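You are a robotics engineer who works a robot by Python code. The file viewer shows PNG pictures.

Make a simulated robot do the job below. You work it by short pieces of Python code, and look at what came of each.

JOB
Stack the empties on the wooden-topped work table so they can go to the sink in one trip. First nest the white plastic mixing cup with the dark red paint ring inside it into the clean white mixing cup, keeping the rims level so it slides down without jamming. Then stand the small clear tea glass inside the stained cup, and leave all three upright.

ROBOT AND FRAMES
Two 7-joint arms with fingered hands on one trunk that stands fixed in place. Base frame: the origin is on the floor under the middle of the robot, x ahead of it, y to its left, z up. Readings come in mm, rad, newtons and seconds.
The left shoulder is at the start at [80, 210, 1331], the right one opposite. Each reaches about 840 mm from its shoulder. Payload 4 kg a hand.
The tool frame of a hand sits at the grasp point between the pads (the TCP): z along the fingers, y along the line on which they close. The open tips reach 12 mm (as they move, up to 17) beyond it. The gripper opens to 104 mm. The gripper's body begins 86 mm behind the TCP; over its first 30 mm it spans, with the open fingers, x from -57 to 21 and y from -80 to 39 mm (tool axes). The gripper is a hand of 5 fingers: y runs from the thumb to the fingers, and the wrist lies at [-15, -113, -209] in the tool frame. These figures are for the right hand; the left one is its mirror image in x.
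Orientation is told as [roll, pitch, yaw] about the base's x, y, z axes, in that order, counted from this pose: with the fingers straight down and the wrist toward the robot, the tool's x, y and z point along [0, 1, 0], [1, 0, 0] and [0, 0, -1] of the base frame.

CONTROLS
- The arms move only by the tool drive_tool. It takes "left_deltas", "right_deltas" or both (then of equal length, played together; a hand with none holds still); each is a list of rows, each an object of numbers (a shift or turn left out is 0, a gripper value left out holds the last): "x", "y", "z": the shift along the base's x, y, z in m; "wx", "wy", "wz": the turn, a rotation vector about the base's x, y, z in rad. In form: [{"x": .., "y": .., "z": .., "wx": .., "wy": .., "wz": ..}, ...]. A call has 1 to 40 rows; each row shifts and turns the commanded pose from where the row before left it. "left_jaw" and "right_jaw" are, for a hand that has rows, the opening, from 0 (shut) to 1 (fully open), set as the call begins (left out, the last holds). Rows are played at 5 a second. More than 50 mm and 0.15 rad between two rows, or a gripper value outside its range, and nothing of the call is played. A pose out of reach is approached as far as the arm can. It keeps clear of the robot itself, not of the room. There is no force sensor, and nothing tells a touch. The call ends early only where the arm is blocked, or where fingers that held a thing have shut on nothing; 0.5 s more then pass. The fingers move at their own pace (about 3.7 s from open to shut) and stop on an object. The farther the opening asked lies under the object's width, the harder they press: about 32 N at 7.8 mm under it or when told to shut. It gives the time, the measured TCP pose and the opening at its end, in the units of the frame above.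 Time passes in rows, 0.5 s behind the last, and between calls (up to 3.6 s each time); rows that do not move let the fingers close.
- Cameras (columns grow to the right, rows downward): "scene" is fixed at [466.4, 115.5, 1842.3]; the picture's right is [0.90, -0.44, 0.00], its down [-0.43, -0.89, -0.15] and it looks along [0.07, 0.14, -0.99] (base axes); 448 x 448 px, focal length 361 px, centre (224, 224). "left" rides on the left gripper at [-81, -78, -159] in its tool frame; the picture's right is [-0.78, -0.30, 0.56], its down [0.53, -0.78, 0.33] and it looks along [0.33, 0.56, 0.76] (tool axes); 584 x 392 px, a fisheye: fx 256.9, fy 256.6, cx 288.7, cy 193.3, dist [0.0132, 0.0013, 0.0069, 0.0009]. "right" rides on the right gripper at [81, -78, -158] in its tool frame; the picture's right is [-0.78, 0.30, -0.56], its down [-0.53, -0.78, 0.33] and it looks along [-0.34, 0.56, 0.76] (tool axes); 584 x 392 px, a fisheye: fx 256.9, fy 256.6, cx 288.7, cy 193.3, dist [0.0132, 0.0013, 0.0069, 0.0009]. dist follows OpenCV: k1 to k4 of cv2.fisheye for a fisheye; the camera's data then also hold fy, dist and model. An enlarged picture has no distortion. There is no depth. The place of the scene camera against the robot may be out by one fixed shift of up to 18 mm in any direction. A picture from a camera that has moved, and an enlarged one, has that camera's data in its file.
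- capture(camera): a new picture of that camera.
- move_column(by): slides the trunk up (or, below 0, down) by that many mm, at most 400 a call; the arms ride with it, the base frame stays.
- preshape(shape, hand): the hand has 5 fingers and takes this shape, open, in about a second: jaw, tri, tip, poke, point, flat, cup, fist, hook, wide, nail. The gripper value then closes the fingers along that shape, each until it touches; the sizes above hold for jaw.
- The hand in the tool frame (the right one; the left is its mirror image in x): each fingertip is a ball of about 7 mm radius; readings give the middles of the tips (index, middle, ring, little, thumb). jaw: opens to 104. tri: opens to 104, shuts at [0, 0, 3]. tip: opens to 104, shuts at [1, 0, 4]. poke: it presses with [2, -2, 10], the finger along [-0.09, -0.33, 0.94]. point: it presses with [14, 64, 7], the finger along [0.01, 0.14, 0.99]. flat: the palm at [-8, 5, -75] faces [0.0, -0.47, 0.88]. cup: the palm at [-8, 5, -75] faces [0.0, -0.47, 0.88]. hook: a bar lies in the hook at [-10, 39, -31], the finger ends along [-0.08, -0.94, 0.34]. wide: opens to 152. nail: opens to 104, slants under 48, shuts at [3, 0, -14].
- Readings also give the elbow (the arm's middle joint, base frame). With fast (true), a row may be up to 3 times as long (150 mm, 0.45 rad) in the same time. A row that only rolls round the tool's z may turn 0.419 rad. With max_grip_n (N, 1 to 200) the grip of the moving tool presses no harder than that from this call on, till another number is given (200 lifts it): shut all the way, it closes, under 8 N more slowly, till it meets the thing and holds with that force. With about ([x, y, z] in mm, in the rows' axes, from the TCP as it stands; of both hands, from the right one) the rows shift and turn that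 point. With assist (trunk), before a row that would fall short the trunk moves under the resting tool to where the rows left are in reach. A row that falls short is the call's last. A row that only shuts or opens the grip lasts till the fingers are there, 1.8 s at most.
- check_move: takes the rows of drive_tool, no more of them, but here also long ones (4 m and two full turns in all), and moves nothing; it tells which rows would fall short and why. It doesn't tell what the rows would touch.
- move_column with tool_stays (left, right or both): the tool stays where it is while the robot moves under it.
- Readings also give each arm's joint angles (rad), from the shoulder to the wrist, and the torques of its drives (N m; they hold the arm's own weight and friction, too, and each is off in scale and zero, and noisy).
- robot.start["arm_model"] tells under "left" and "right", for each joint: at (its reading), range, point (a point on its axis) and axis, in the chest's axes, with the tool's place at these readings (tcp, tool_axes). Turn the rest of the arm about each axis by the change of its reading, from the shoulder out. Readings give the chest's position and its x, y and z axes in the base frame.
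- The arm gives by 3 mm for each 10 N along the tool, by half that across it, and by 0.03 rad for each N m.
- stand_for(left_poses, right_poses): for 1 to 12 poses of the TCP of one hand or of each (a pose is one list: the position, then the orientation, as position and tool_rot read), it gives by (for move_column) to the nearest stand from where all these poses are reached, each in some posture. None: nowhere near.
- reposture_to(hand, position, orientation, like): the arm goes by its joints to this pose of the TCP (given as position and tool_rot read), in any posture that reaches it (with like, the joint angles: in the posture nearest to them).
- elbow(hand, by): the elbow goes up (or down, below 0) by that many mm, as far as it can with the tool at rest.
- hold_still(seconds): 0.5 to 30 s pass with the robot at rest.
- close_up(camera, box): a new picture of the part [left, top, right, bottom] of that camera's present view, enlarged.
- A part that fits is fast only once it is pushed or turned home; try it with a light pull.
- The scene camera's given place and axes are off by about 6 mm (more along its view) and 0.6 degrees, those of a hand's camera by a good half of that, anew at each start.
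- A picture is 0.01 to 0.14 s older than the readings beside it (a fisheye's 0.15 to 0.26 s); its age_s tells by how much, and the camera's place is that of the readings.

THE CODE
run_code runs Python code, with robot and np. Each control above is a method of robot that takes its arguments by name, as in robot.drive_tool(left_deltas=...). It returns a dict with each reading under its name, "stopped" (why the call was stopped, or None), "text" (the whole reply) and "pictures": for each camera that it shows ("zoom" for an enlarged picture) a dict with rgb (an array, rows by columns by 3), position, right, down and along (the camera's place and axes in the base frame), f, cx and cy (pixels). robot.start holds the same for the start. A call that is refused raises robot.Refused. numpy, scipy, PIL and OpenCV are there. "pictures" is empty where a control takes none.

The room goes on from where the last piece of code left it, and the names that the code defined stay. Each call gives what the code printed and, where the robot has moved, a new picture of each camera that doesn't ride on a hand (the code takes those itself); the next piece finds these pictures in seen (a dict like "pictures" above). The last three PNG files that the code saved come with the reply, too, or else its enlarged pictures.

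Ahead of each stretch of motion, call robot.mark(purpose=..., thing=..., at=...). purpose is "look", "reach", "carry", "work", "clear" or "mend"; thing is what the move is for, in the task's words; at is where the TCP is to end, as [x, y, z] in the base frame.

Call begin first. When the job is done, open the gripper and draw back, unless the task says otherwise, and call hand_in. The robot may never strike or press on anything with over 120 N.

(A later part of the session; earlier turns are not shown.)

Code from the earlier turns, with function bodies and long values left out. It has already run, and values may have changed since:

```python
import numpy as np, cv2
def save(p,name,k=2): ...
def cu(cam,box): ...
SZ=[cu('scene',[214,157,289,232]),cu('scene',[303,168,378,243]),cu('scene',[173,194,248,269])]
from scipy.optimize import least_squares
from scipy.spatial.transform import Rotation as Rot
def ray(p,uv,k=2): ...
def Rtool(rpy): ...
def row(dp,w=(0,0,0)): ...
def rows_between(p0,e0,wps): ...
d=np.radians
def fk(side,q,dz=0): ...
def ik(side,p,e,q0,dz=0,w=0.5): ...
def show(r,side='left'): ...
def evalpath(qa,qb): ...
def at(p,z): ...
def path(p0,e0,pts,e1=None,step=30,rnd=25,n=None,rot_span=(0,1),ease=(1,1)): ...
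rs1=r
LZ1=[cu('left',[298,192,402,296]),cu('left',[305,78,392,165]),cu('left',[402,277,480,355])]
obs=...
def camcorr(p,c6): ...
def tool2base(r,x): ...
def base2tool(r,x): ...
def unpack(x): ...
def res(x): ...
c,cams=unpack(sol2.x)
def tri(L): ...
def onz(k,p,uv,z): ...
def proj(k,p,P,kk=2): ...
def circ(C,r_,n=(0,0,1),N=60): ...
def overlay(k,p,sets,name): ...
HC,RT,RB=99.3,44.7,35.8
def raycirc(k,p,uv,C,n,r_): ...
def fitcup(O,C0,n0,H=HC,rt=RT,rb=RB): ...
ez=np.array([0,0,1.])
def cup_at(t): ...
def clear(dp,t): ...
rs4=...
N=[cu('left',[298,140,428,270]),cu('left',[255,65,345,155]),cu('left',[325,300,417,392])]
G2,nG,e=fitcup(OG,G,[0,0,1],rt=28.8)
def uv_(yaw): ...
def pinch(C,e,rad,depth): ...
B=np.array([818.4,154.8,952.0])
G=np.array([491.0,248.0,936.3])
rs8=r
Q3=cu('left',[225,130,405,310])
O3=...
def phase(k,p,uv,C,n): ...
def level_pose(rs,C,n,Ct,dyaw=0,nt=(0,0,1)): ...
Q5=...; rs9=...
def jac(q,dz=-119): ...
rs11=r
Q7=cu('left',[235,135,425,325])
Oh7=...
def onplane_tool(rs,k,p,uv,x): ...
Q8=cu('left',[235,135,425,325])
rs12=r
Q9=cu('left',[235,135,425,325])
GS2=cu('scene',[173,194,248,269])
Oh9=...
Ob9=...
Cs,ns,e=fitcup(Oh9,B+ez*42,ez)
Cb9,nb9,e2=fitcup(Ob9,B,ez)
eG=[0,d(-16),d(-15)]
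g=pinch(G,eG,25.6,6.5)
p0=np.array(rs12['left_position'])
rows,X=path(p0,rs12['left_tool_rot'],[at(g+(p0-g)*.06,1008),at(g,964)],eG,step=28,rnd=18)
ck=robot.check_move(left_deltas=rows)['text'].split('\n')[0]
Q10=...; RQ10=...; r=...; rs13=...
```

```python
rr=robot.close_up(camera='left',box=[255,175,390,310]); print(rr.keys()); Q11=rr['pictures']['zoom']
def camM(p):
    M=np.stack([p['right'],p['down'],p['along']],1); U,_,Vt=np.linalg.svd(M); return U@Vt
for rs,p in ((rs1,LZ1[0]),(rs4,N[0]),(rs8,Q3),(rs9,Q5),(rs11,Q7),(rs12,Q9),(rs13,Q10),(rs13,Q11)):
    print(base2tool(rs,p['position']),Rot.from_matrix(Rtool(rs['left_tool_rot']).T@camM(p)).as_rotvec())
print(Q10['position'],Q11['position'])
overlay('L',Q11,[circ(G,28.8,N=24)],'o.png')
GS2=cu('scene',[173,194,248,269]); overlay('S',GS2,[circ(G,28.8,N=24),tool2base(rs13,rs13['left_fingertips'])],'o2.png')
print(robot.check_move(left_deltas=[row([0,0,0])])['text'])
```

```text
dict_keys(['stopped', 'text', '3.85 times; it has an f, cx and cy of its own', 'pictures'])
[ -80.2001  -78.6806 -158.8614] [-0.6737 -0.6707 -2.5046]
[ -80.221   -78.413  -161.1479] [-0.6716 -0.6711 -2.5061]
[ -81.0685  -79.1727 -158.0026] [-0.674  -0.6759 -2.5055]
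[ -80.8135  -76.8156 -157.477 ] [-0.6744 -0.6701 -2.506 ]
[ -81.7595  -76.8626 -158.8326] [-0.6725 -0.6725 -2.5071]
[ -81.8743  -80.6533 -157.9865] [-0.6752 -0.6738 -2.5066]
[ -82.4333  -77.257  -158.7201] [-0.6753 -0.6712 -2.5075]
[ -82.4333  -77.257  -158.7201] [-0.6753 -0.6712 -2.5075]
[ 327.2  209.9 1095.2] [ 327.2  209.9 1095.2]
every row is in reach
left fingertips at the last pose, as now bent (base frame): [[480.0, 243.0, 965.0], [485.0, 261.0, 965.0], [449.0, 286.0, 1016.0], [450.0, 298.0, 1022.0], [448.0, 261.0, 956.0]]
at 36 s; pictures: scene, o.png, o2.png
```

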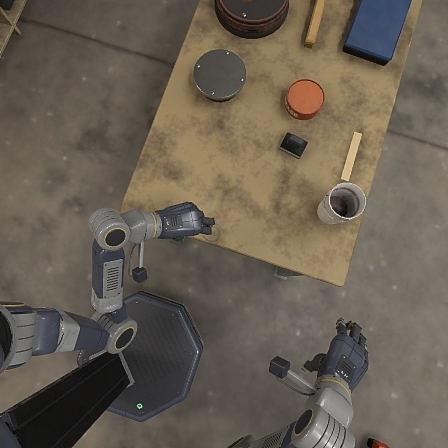

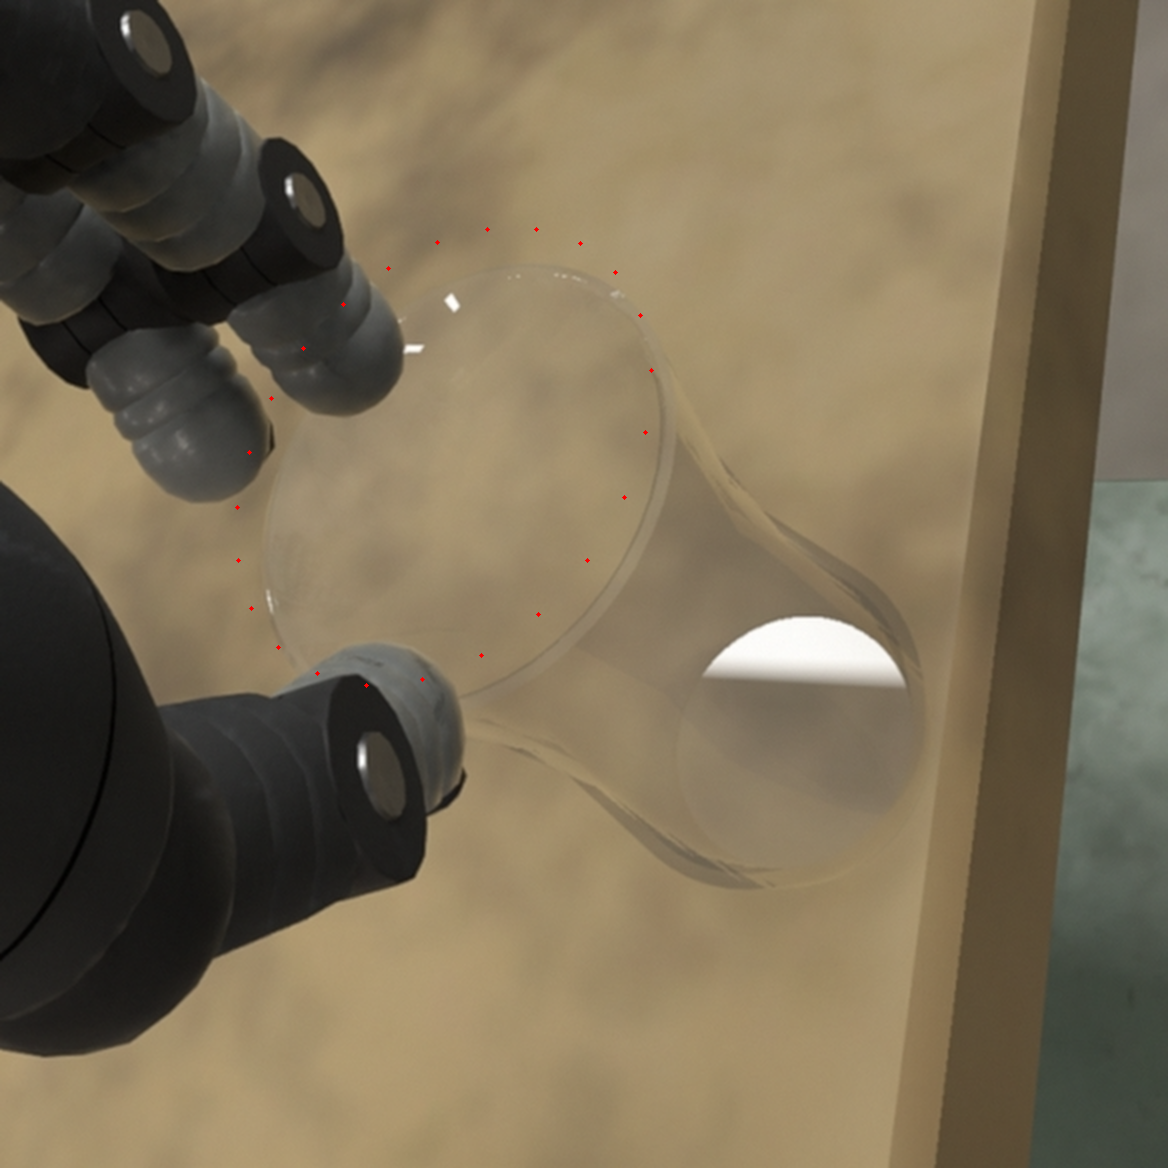

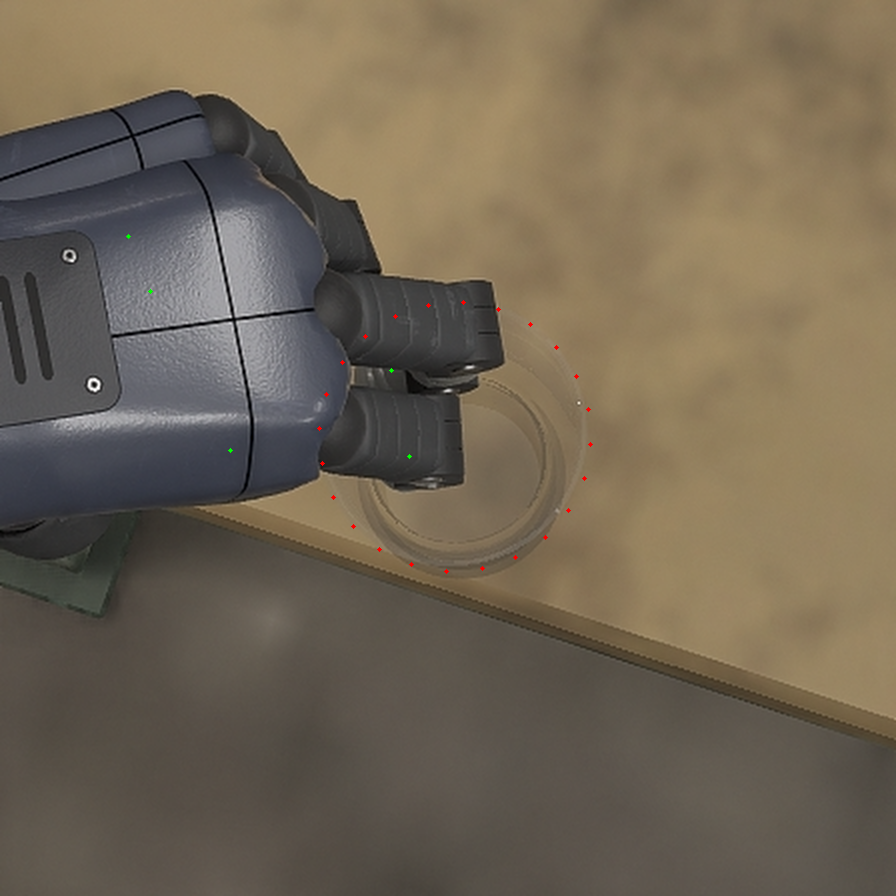

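```python
MP=base2tool(rs1,LZ1[0]['position']); MR=Rtool(rs1['left_tool_rot']).T@camM(LZ1[0])
def fix(p,rs):
    q=dict(p); q['position']=tool2base(rs,MP); q['right'],q['down'],q['along']=(Rtool(rs['left_tool_rot'])@MR).T; return q
gp=[(403,318),(440,290),(480,272),(530,264),(575,271),(617,291),(650,330),(670,380),(676,430),(668,490),(645,555),(610,610),(565,655),(520,685),(470,705),(290,665),(270,620),(261,560),(264,510),(278,465),(298,425)]
Qf=fix(Q11,rs13)
print(fitcup([('t','L',Qf,gp)],G,ez,rt=28.8))
def fitflat(k,p,uv,C0,r_=None,z=None):
    def f(x):
        P=onz(k,p,uv,x[2] if z is None else z); return np.hypot(P[:,0]-x[0],P[:,1]-x[1])-(r_ if z is None else x[2])
    so=least_squares(f,[C0[0],C0[1],C0[2] if z is None else 20]); return so.x,np.sqrt(np.mean(so.fun**2))
G3,e=fitflat('L',Qf,gp,G,28.8); print(G3,e)
fl=[(702,678),(735,641),(770,623),(810,616),(850,625),(885,650),(906,688),(912,740),(895,800),(850,845),(790,866),(730,855),(690,810),(678,745)]
fl4=[(575,510),(590,435),(630,390),(665,373),(590,590),(640,680),(720,745),(815,770)]
for dz in (76,79,82):
    print(dz,fitflat('L',Qf,fl,G,z=G3[2]-dz),fitflat('L',N[2],fl4,G,z=G2[2]-dz)[0]-[G2[0],G2[1],0])
print(pinch(G3,rs13['left_tool_rot'],25.6,6.5)-rs13['left_position'])
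# re-evaluate cup pinch with the fixed mount
for rs,O_ in ((rs8,O3),(rs11,Oh7)):
    C,n,e=fitcup([(a,b,fix(p,rs),uv) for a,b,p,uv in O_],tool2base(rs,[-5,42,4]),ez)
    T=tool2base(rs,rs['left_fingertips'])[[0,1,4]]-C; print(base2tool(rs,C),'axial',T@n,'radial',np.linalg.norm(np.cross(T,n),axis=1))
overlay('L',Qf,[circ(G3,28.8,N=24),tool2base(rs13,rs13['left_fingertips'])],'o.png')
```

```text
(array([489.4156, 251.6327, 929.7133]), array([-0.0032, -0.0183,  0.9998]), np.float64(0.2676815927766687))
[488.6486 251.6266 930.3891] 0.41320909801082634
76 (array([484.7737, 250.4626,  17.4366]), np.float64(0.11625241638043086)) [-0.5267 -1.7572 17.412 ]
79 (array([486.718 , 250.971 ,  17.6542]), np.float64(0.1177030580224821)) [-0.2982 -1.0061 17.6116]
82 (array([488.6623, 251.4794,  17.8718]), np.float64(0.11915369966454357)) [-0.0697 -0.255  17.8113]
[  0.2098  -0.267  -37.471 ]
[-4.0137 41.11    3.1403] axial [ -9.4981  -8.3224 -11.738 ] radial [33.8251 35.2049 47.4295]
[-3.0603 41.3585  6.1961] axial [ -8.2719  -6.7274 -11.3865] radial [34.8566 36.0398 46.5641]
at 36 s; pictures: o.png
```

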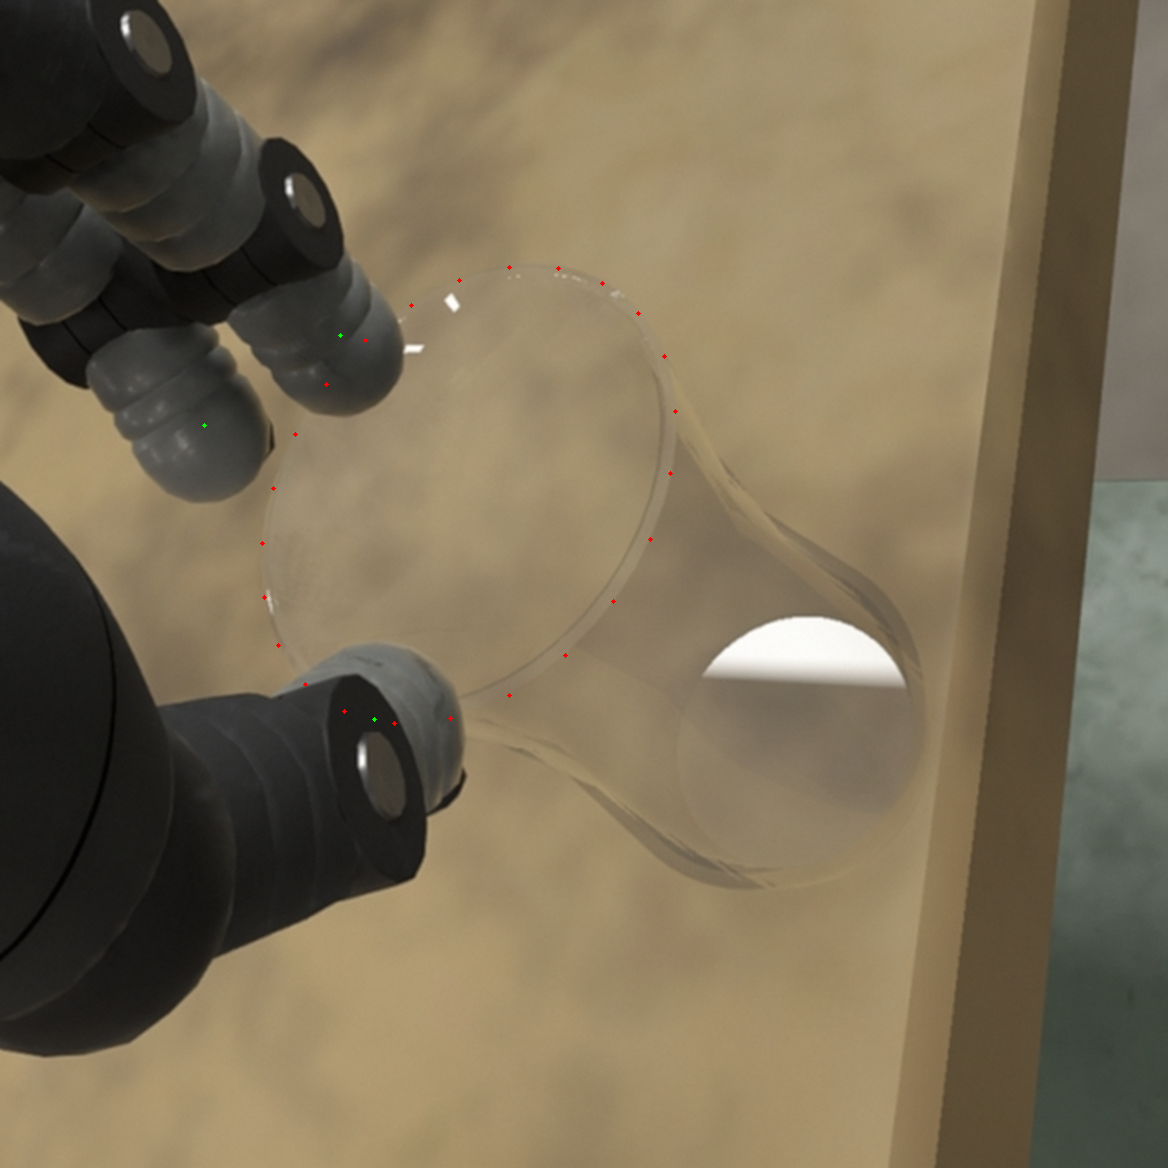

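```python
pip=onplane_tool(rs13,'L',Qf,(147,42),-19.9); dip=onplane_tool(rs13,'L',Qf,(306,200),-18.4); print(pip,dip)
PIP=tool2base(rs13,pip); DIP=tool2base(rs13,dip)
sp=onz('S',GS2,[(431,482)],PIP[2])[0]
gs,_=fitflat('S',SZ[2],[o for o in obs if o[0]=='G_top' and o[1]=='S'][0][3],G,z=933)
print('glass xy by scene, relative to hand reading',gs[:2]-sp[:2]+PIP[:2],gs[2])
gr=[(53,915),(70,885),(160,860),(215,860),(280,874),(345,902),(385,935),(396,965),(378,993),(329,1012),(265,1017),(195,1007),(125,982),(72,947)]
Gr,e=fitflat('R',RQ10,gr,G,28.8); q=camcorr(RQ10,cams['R']); dd=ray(q,[(76,826)])[0]
off=DIP-(q['position']+dd*((DIP-q['position'])@dd)); print(Gr,e,'offset',off)
o1=camcorr(Qf,cams['L'])['position']; d1=G3-o1; d1/=np.linalg.norm(d1)
o2=q['position']+off; d2=Gr-q['position']; d2/=np.linalg.norm(d2)
t=np.linalg.lstsq(np.stack([d1,-d2],1),o2-o1,rcond=None)[0]; print(o1+t[0]*d1,o2+t[1]*d2)
```

```text
[-19.9     30.9879 -35.3946] [-18.4     23.6505 -11.9303]
glass xy by scene, relative to hand reading [488.345  251.2659] 28.803100799452523
[492.5503 250.027  933.6251] 0.3102403403357577 offset [-6.3979 -0.5906 -0.5822]
[486.6065 251.0907 932.4916] [486.1753 250.5052 931.9237]
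at 36 s; pictures: none, as the robot has not moved
```

```python
G4=np.array([487.8,251.2,931.3])
g=pinch(G4,rs13['left_tool_rot'],24.8,7.0)+0.8*uv_(eG[2])[1]; print(g-rs13['left_position'])
rows,X=path(rs13['left_position'],rs13['left_tool_rot'],[g],None,n=8)
r=robot.drive_tool(left_deltas=rows); show(r); rs14=r
Q12=fix(cu('left',[245,170,390,315]),r); overlay('L',Q12,[circ(G4,28.8,N=24)],'o.png')
GS3=cu('scene',[173,194,248,269]); overlay('S',GS3,[circ(G,28.8,N=24)],'o2.png')
```

```text
[  0.3404  -0.1304 -37.0601]
stopped None t 37.6
position [464.7, 257.1, 927.6]
tool_rot [0.002, -0.287, -0.265]
gripper_width 20.7
shape tri
fingertips [[-9.4, 18.7, 4.4], [8.8, 18.5, 4.4], [25.3, -7.3, -56.4], [35.9, -7.8, -61.7], [0.4, -18.4, 2.7]]
joint angles [-0.625, 0.236, 1.176, 2.066, 0.452, -1.497, -0.756]
joint torques [-0.58, 2.97, -0.84, 5.21, 0.64, 0.69, 0.05]
elbow [118.8, 156.9, 919.3]
chest [3.6, 0.9, 1212.9] right [590.9, -88.3, 1077.6]
at 38 s; pictures: scene, o.png, o2.png
```

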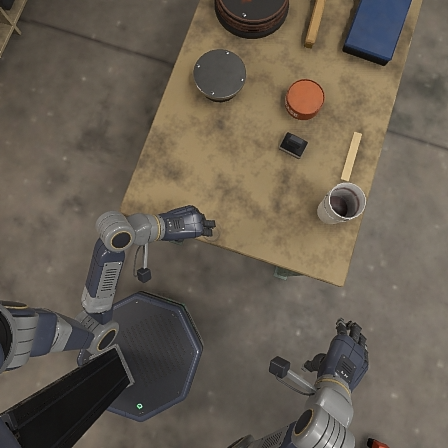

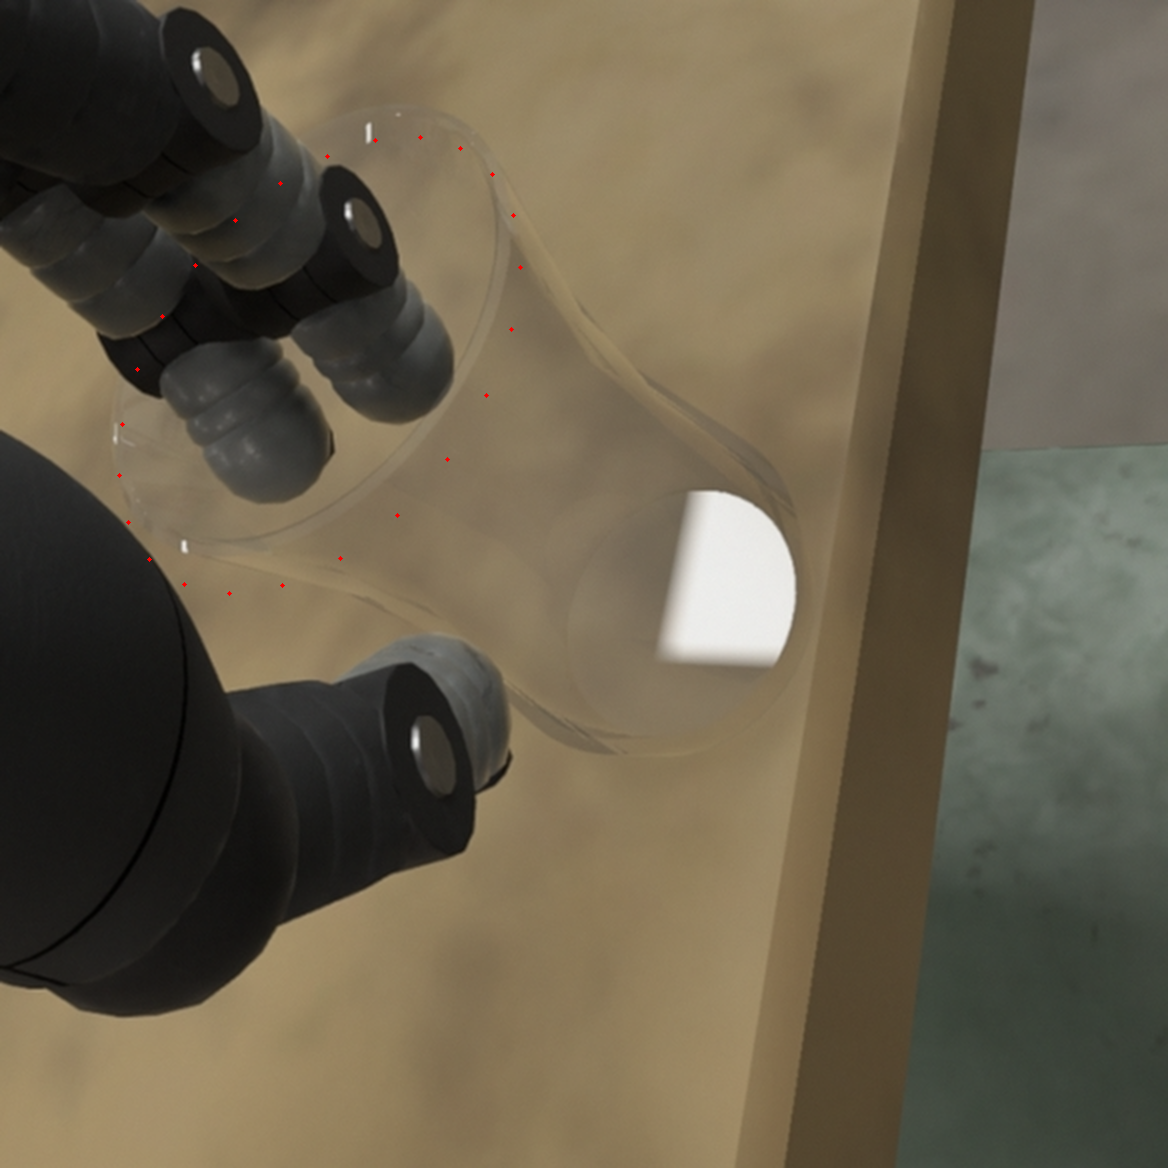

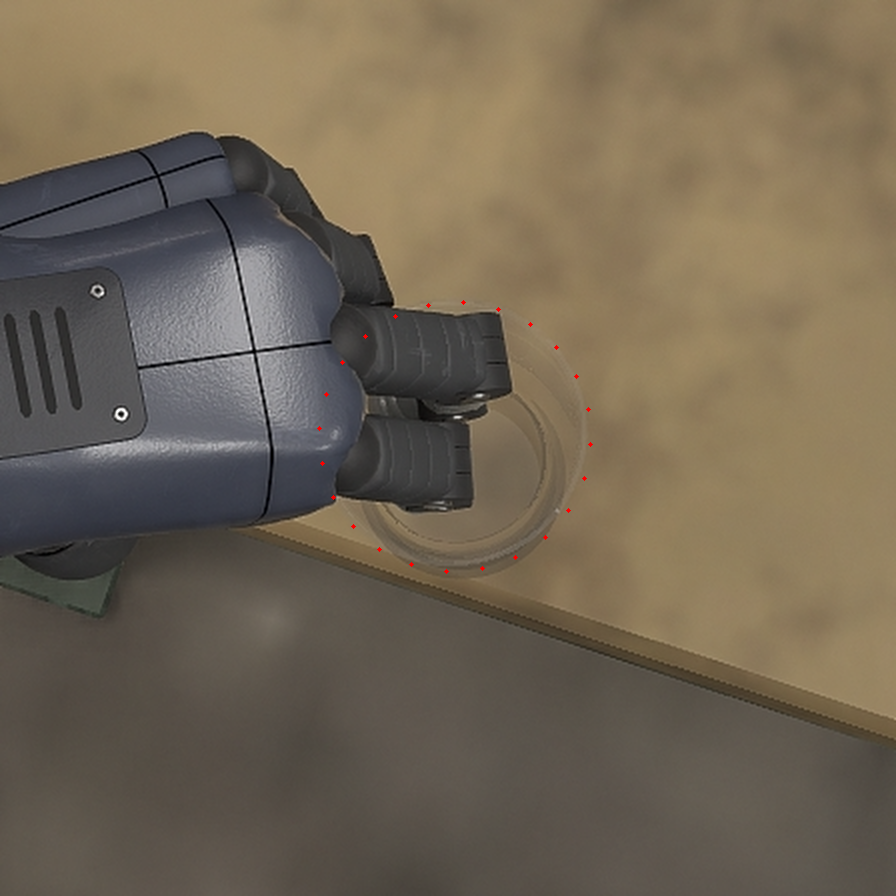

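```python
gp=[(303,136),(345,114),(400,104),(445,112),(480,137),(503,180),(512,230),(503,295),(480,355),(440,420),(390,474),(335,517),(275,544),(220,554),(175,549),(135,520),(115,480),(111,440),(118,400)]
G5,e=fitflat('L',Q12,gp,G,28.8); print(G5,e,fitcup([('t','L',Q12,gp)],G,ez,rt=28.8))
PIP=tool2base(rs14,pip); sp=onz('S',GS3,[(440,506)],PIP[2])[0]; print('scene',gs[:2]-sp[:2]+PIP[:2])
fl=[(690,491),(720,490),(755,505),(783,537),(797,585),(790,635),(775,665),(568,620),(580,690)]
print(fitflat('L',Q12,fl,G,z=G5[2]-82))
print(pinch(G5,rs14['left_tool_rot'],24.8,7.0)-rs14['left_position'])
```

```text
[490.4762 249.3296 933.3808] 0.2548255681772393 (array([489.9538, 249.2103, 933.8092]), array([ 0.0065, -0.0023,  1.    ]), np.float64(0.1899149439946729))
scene [489.0219 250.152 ]
(array([490.0596, 249.1862,  18.0414]), np.float64(0.09089965666581476))
[ 1.8095 -1.2735  2.4207]
at 38 s; pictures: none, as the robot has not moved
```

```python
r=robot.drive_tool(left_deltas=[row([1.2,-0.3,2.2]),row([0,0,0]),row([0,0,0]),row([0,0,0]),row([0,0,0])],left_jaw=0.0,max_grip_n=18); show(r); rs15=r
Q13=fix(cu('left',[245,170,390,315]),r); save(Q13,'Q13.png')
robot.mark(purpose='carry',thing='clear tea glass',at=[803.,156.,992.])
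r=robot.drive_tool(left_deltas=[row([.35*z,.35*z,z]) for z in (2,4,6,4)]); show(r); rs16=r
Q14=fix(cu('left',[245,170,390,315]),r); save(Q14,'Q14.png')
RQ14=cu('right',[8,96,58,146]); save(RQ14,'RQ14.png')
```

```text
stopped None t 39.1
position [466.4, 257.0, 930.0]
tool_rot [0.002, -0.287, -0.265]
gripper_width 0.9
shape tri
fingertips [[-8.3, 5.4, 3.9], [8.6, 8.5, 3.1], [24.7, -6.9, -60.3], [36.1, -7.4, -66.2], [0.1, -6.5, 2.4]]
joint angles [-0.616, 0.253, 1.169, 2.066, 0.442, -1.508, -0.759]
joint torques [-0.2, 3.04, -1.0, 5.19, 0.64, 0.68, 0.04]
elbow [123.9, 158.5, 921.0]
chest [3.6, 0.8, 1212.8] right [591.0, -88.3, 1077.5]
stopped None t 40.4
position [471.0, 262.8, 945.2]
tool_rot [0.002, -0.285, -0.265]
gripper_width 0.1
shape tri
fingertips [[-8.3, 5.4, 3.9], [8.6, 8.5, 3.1], [24.6, -4.3, -66.1], [37.3, -4.0, -71.0], [1.2, -6.7, 2.9]]
joint angles [-0.545, 0.367, 1.145, 2.066, 0.377, -1.602, -0.81]
joint torques [0.48, 4.64, -1.73, 4.57, 0.67, 0.57, -0.01]
elbow [155.4, 143.9, 928.8]
chest [3.8, 0.8, 1212.5] right [590.9, -88.3, 1077.7]
at 40 s; pictures: scene, Q13.png, Q14.png, RQ14.png
```

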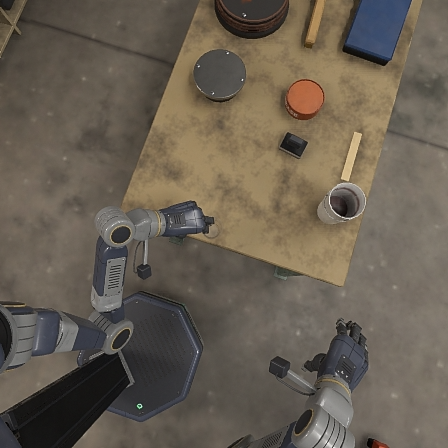

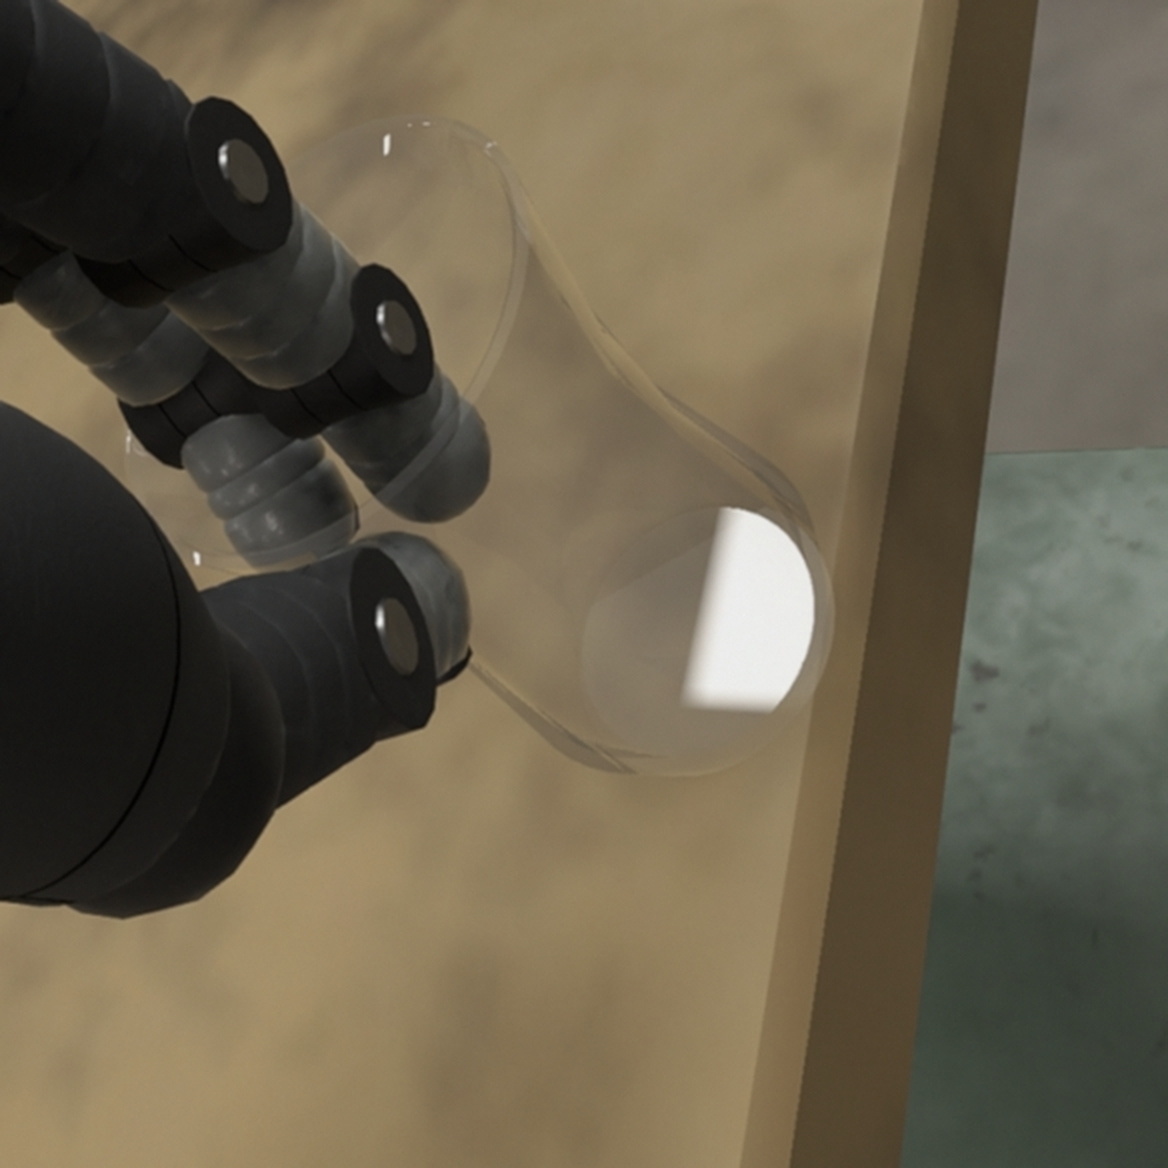

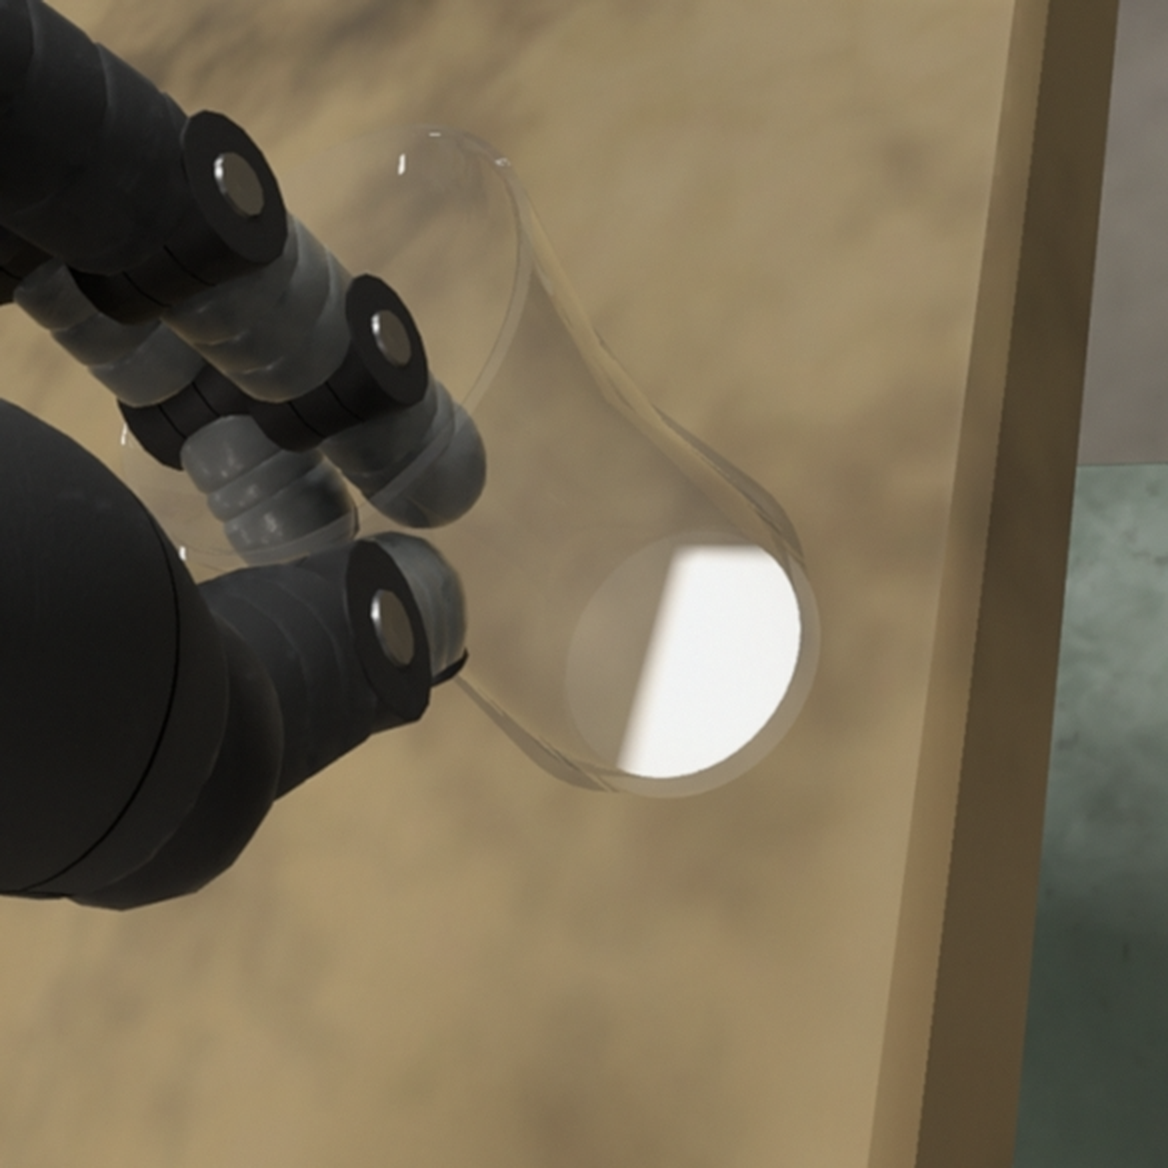

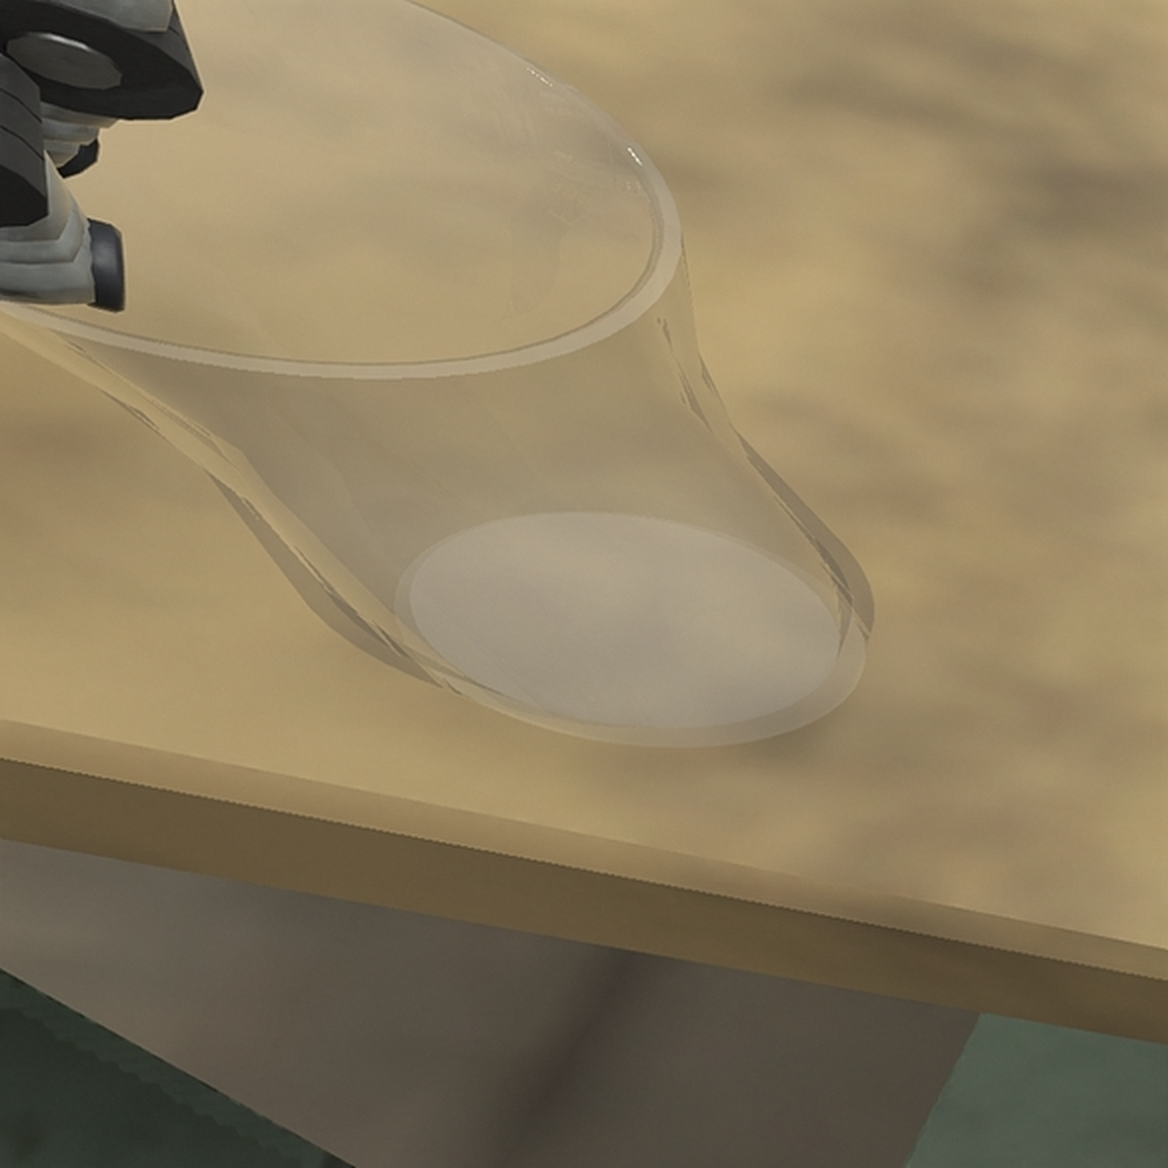

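```python
Og=[('t','L',Q14,[(350,137),(395,126),(440,127),(480,140),(510,166),(528,205),(532,255),(521,320),(495,380),(455,440),(405,490),(345,532),(290,555),(230,562),(185,558),(143,525),(122,480),(120,440)]),
('b','L',Q14,[(757,546),(785,575),(800,615),(796,670),(770,722),(725,762),(670,778),(620,768),(582,730),(566,670),(580,610),(630,555),(700,531)])]
Cg,ng,e=fitcup(Og,tool2base(rs16,[0,27,3]),ez,H=82,rt=28.8,rb=17.95); print(Cg,ng,e,np.degrees(np.arccos(ng[2])))
Ogr=[('t','R',RQ14,[(420,0),(530,62),(610,120),(660,175),(681,235),(668,285),(630,323),(560,356),(470,375),(370,379),(250,370),(130,347),(30,319)]),
('b','R',RQ14,[(410,597),(430,555),(490,523),(575,512),(680,523),(770,560),(825,605),(837,650),(810,692),(750,718),(670,727),(560,715),(470,675),(425,635)])]
print(fitcup(Ogr,Cg,ez,H=82,rt=28.8,rb=17.95))
Ct=base2tool(rs16,Cg); nt=ng@Rtool(rs16['left_tool_rot']); print('in tool',Ct,nt,np.degrees(np.arcsin(nt[1])))
T=tool2base(rs16,rs16['left_fingertips'])[[0,1,4]]-Cg; print('axial',T@ng,'radial',np.linalg.norm(np.cross(T,ng),axis=1))
print('thumb IP',onplane_tool(rs16,'L',Q14,(392,627),-8.5),onplane_tool(rs16,'L',Q14,(392,627),-10))
prof=[(0,28.8),(10,26.3),(20,24.0),(30,22.3),(45,21.2),(60,22.3),(70,23.5),(78,22.3),(83.6,20)]
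def glass_pts(C,n): return np.concatenate([circ(C-dz*n,rr,n,72) for dz,rr in prof])
TH=np.r_[np.linspace([1,-6.7,2.9,7.8],[1,-16.5,-14,9.3],10),np.linspace([1,-16.5,-14,9.3],[1,-28,-38,10],10)]
def gaps(p,e,Cs,Ct,nt):
    R=Rtool(e); P=glass_pts(p+R@Ct,R@nt)-Cs
    ins=P[:,2]<0; wall=(42.1+0.09*P[ins,2]-np.hypot(P[ins,0],P[ins,1])).min()
    fl=P[:,2].min()+97.2
    th=(np.linalg.norm((p+TH[:,:3]@R.T)[:,None]-circ(Cs,42.3,N=180)[None],axis=2).min(1)-TH[:,3]).min()
    com=(p+R@Ct-48*(R@nt)-Cs)[2]+97.2-35.6
    return wall,fl,th,com,P[-72:].mean(0)
from scipy.optimize import fsolve
def best(pit,yaw,Cs,Ct,nt,mw=1.5,mt=0.5,roll=0):
    e=[roll,d(-pit),d(yaw)]; u,v=uv_(e[2]); R=Rtool(e); lat=-(R@Ct)@v*0.7
    f=lambda x:np.array(gaps(Cs+x[0]*u+lat*v+x[1]*ez,e,Cs,Ct,nt)[0:3:2])-[mw,mt]
    x=least_squares(f,[-12,-3]).x; p=Cs+x[0]*u+lat*v+x[1]*ez
    return p,e,np.degrees(np.arccos((R@nt)[2])),gaps(p,e,Cs,Ct,nt)
for pit in (20,16,13,10,8,6):
    p,e,al,gp_=best(pit,-2,Cs,Ct,nt); print(pit,(p-Cs).round(1),round(al,1),np.round(gp_[:4],1),gp_[4].round(1),ik('left',p,e,np.array([-.2,1.2,.6,.5,-.3,-.9,-.3]),-119)[0][3].round(2))
```

```text
[494.1565 254.5392 949.9688] [ 0.0288 -0.0436  0.9986] 0.24969405013441173 2.9952765568051065
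(array([496.3888, 252.6203, 950.5542]), array([ 0.0239, -0.039 ,  0.999 ]), np.float64(0.17110917242485943))
in tool [-1.9122 24.8638  2.3115] [-0.0327  0.3184 -0.9474] 18.56542582833961
axial [ -7.4934  -6.3004 -10.7087] radial [19.1316 18.4175 29.8601]
thumb IP [ -8.5    -17.2987 -16.0138] [-10.     -18.488  -18.9025]
20 [-14.6   1.8  -0.9] 2.4 [ 1.5 18.2  0.5 19. ] [ 11.6   1.8 -78.1] 0.72
16 [-12.8   1.8  -4.9] 3.2 [ 1.5 12.4  0.5 13.4] [  8.    1.9 -83.7] 0.61
13 [-13.3   1.8  -6.2] 5.9 [ 1.5  9.1  0.5 11. ] [  3.4   2.  -86. ] 0.54
10 [-13.6   1.8  -7.7] 8.8 [1.5 5.8 0.5 8.5] [ -1.2   2.2 -88.3] 0.44
8 [-13.8   1.8  -8.9] 10.7 [1.5 3.6 0.5 6.7] [ -4.2   2.3 -89.9] 0.37
6 [-13.9   1.8 -10.3] 12.7 [1.5 1.2 0.5 4.8] [ -7.1   2.4 -91.6] 0.27
at 40 s; pictures: none, as the robot has not moved
```

```python
Sx=np.array([817.0,156.0,996.0])
eP=[d(-1.5),d(-13),0]
p1=Sx+[-22,1.5,98]
p0=np.array(rs16['left_position'])
rows,X=path(p0,rs16['left_tool_rot'],[at(p0+(p1-p0)*.6,p1[2]+2),p1],eP,step=22,rnd=30)
ck=robot.check_move(left_deltas=rows+rows_between(p1,eP,[(Sx+[-14,1.5,-10],[d(-1.5),d(-6),0])]))['text'].split('\n')[0]; print(ck)
SS=cu('scene',[305,165,380,240]); overlay('S',SS,[circ(Sx,RT)],'o.png')
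if 'every row' in ck:
    r=robot.drive_tool(left_deltas=rows); show(r); rs17=r
    Q15=fix(cu('left',[245,160,410,325]),r); save(Q15,'Q15.png')
    RQ15=cu('right',[190,0,285,95]); save(RQ15,'RQ15.png')
```

```text
every row is in reach
stopped None t 45.0
position [796.4, 155.7, 1095.6]
tool_rot [-0.024, -0.226, 0.001]
gripper_width 0.1
shape tri
fingertips [[-8.3, 5.4, 3.9], [9.5, 8.2, 3.6], [24.6, -4.3, -66.1], [37.3, -4.0, -71.0], [1.2, -6.7, 2.9]]
joint angles [-0.229, 1.422, 0.576, 0.618, -0.492, -1.073, -0.12]
joint torques [-0.21, 12.61, -1.68, 5.85, 0.19, 0.99, -0.04]
elbow [364.9, 134.0, 1153.6]
chest [5.2, 0.4, 1212.4] right [591.0, -88.6, 1077.5]
at 45 s; pictures: scene, o.png, Q15.png, RQ15.png
```

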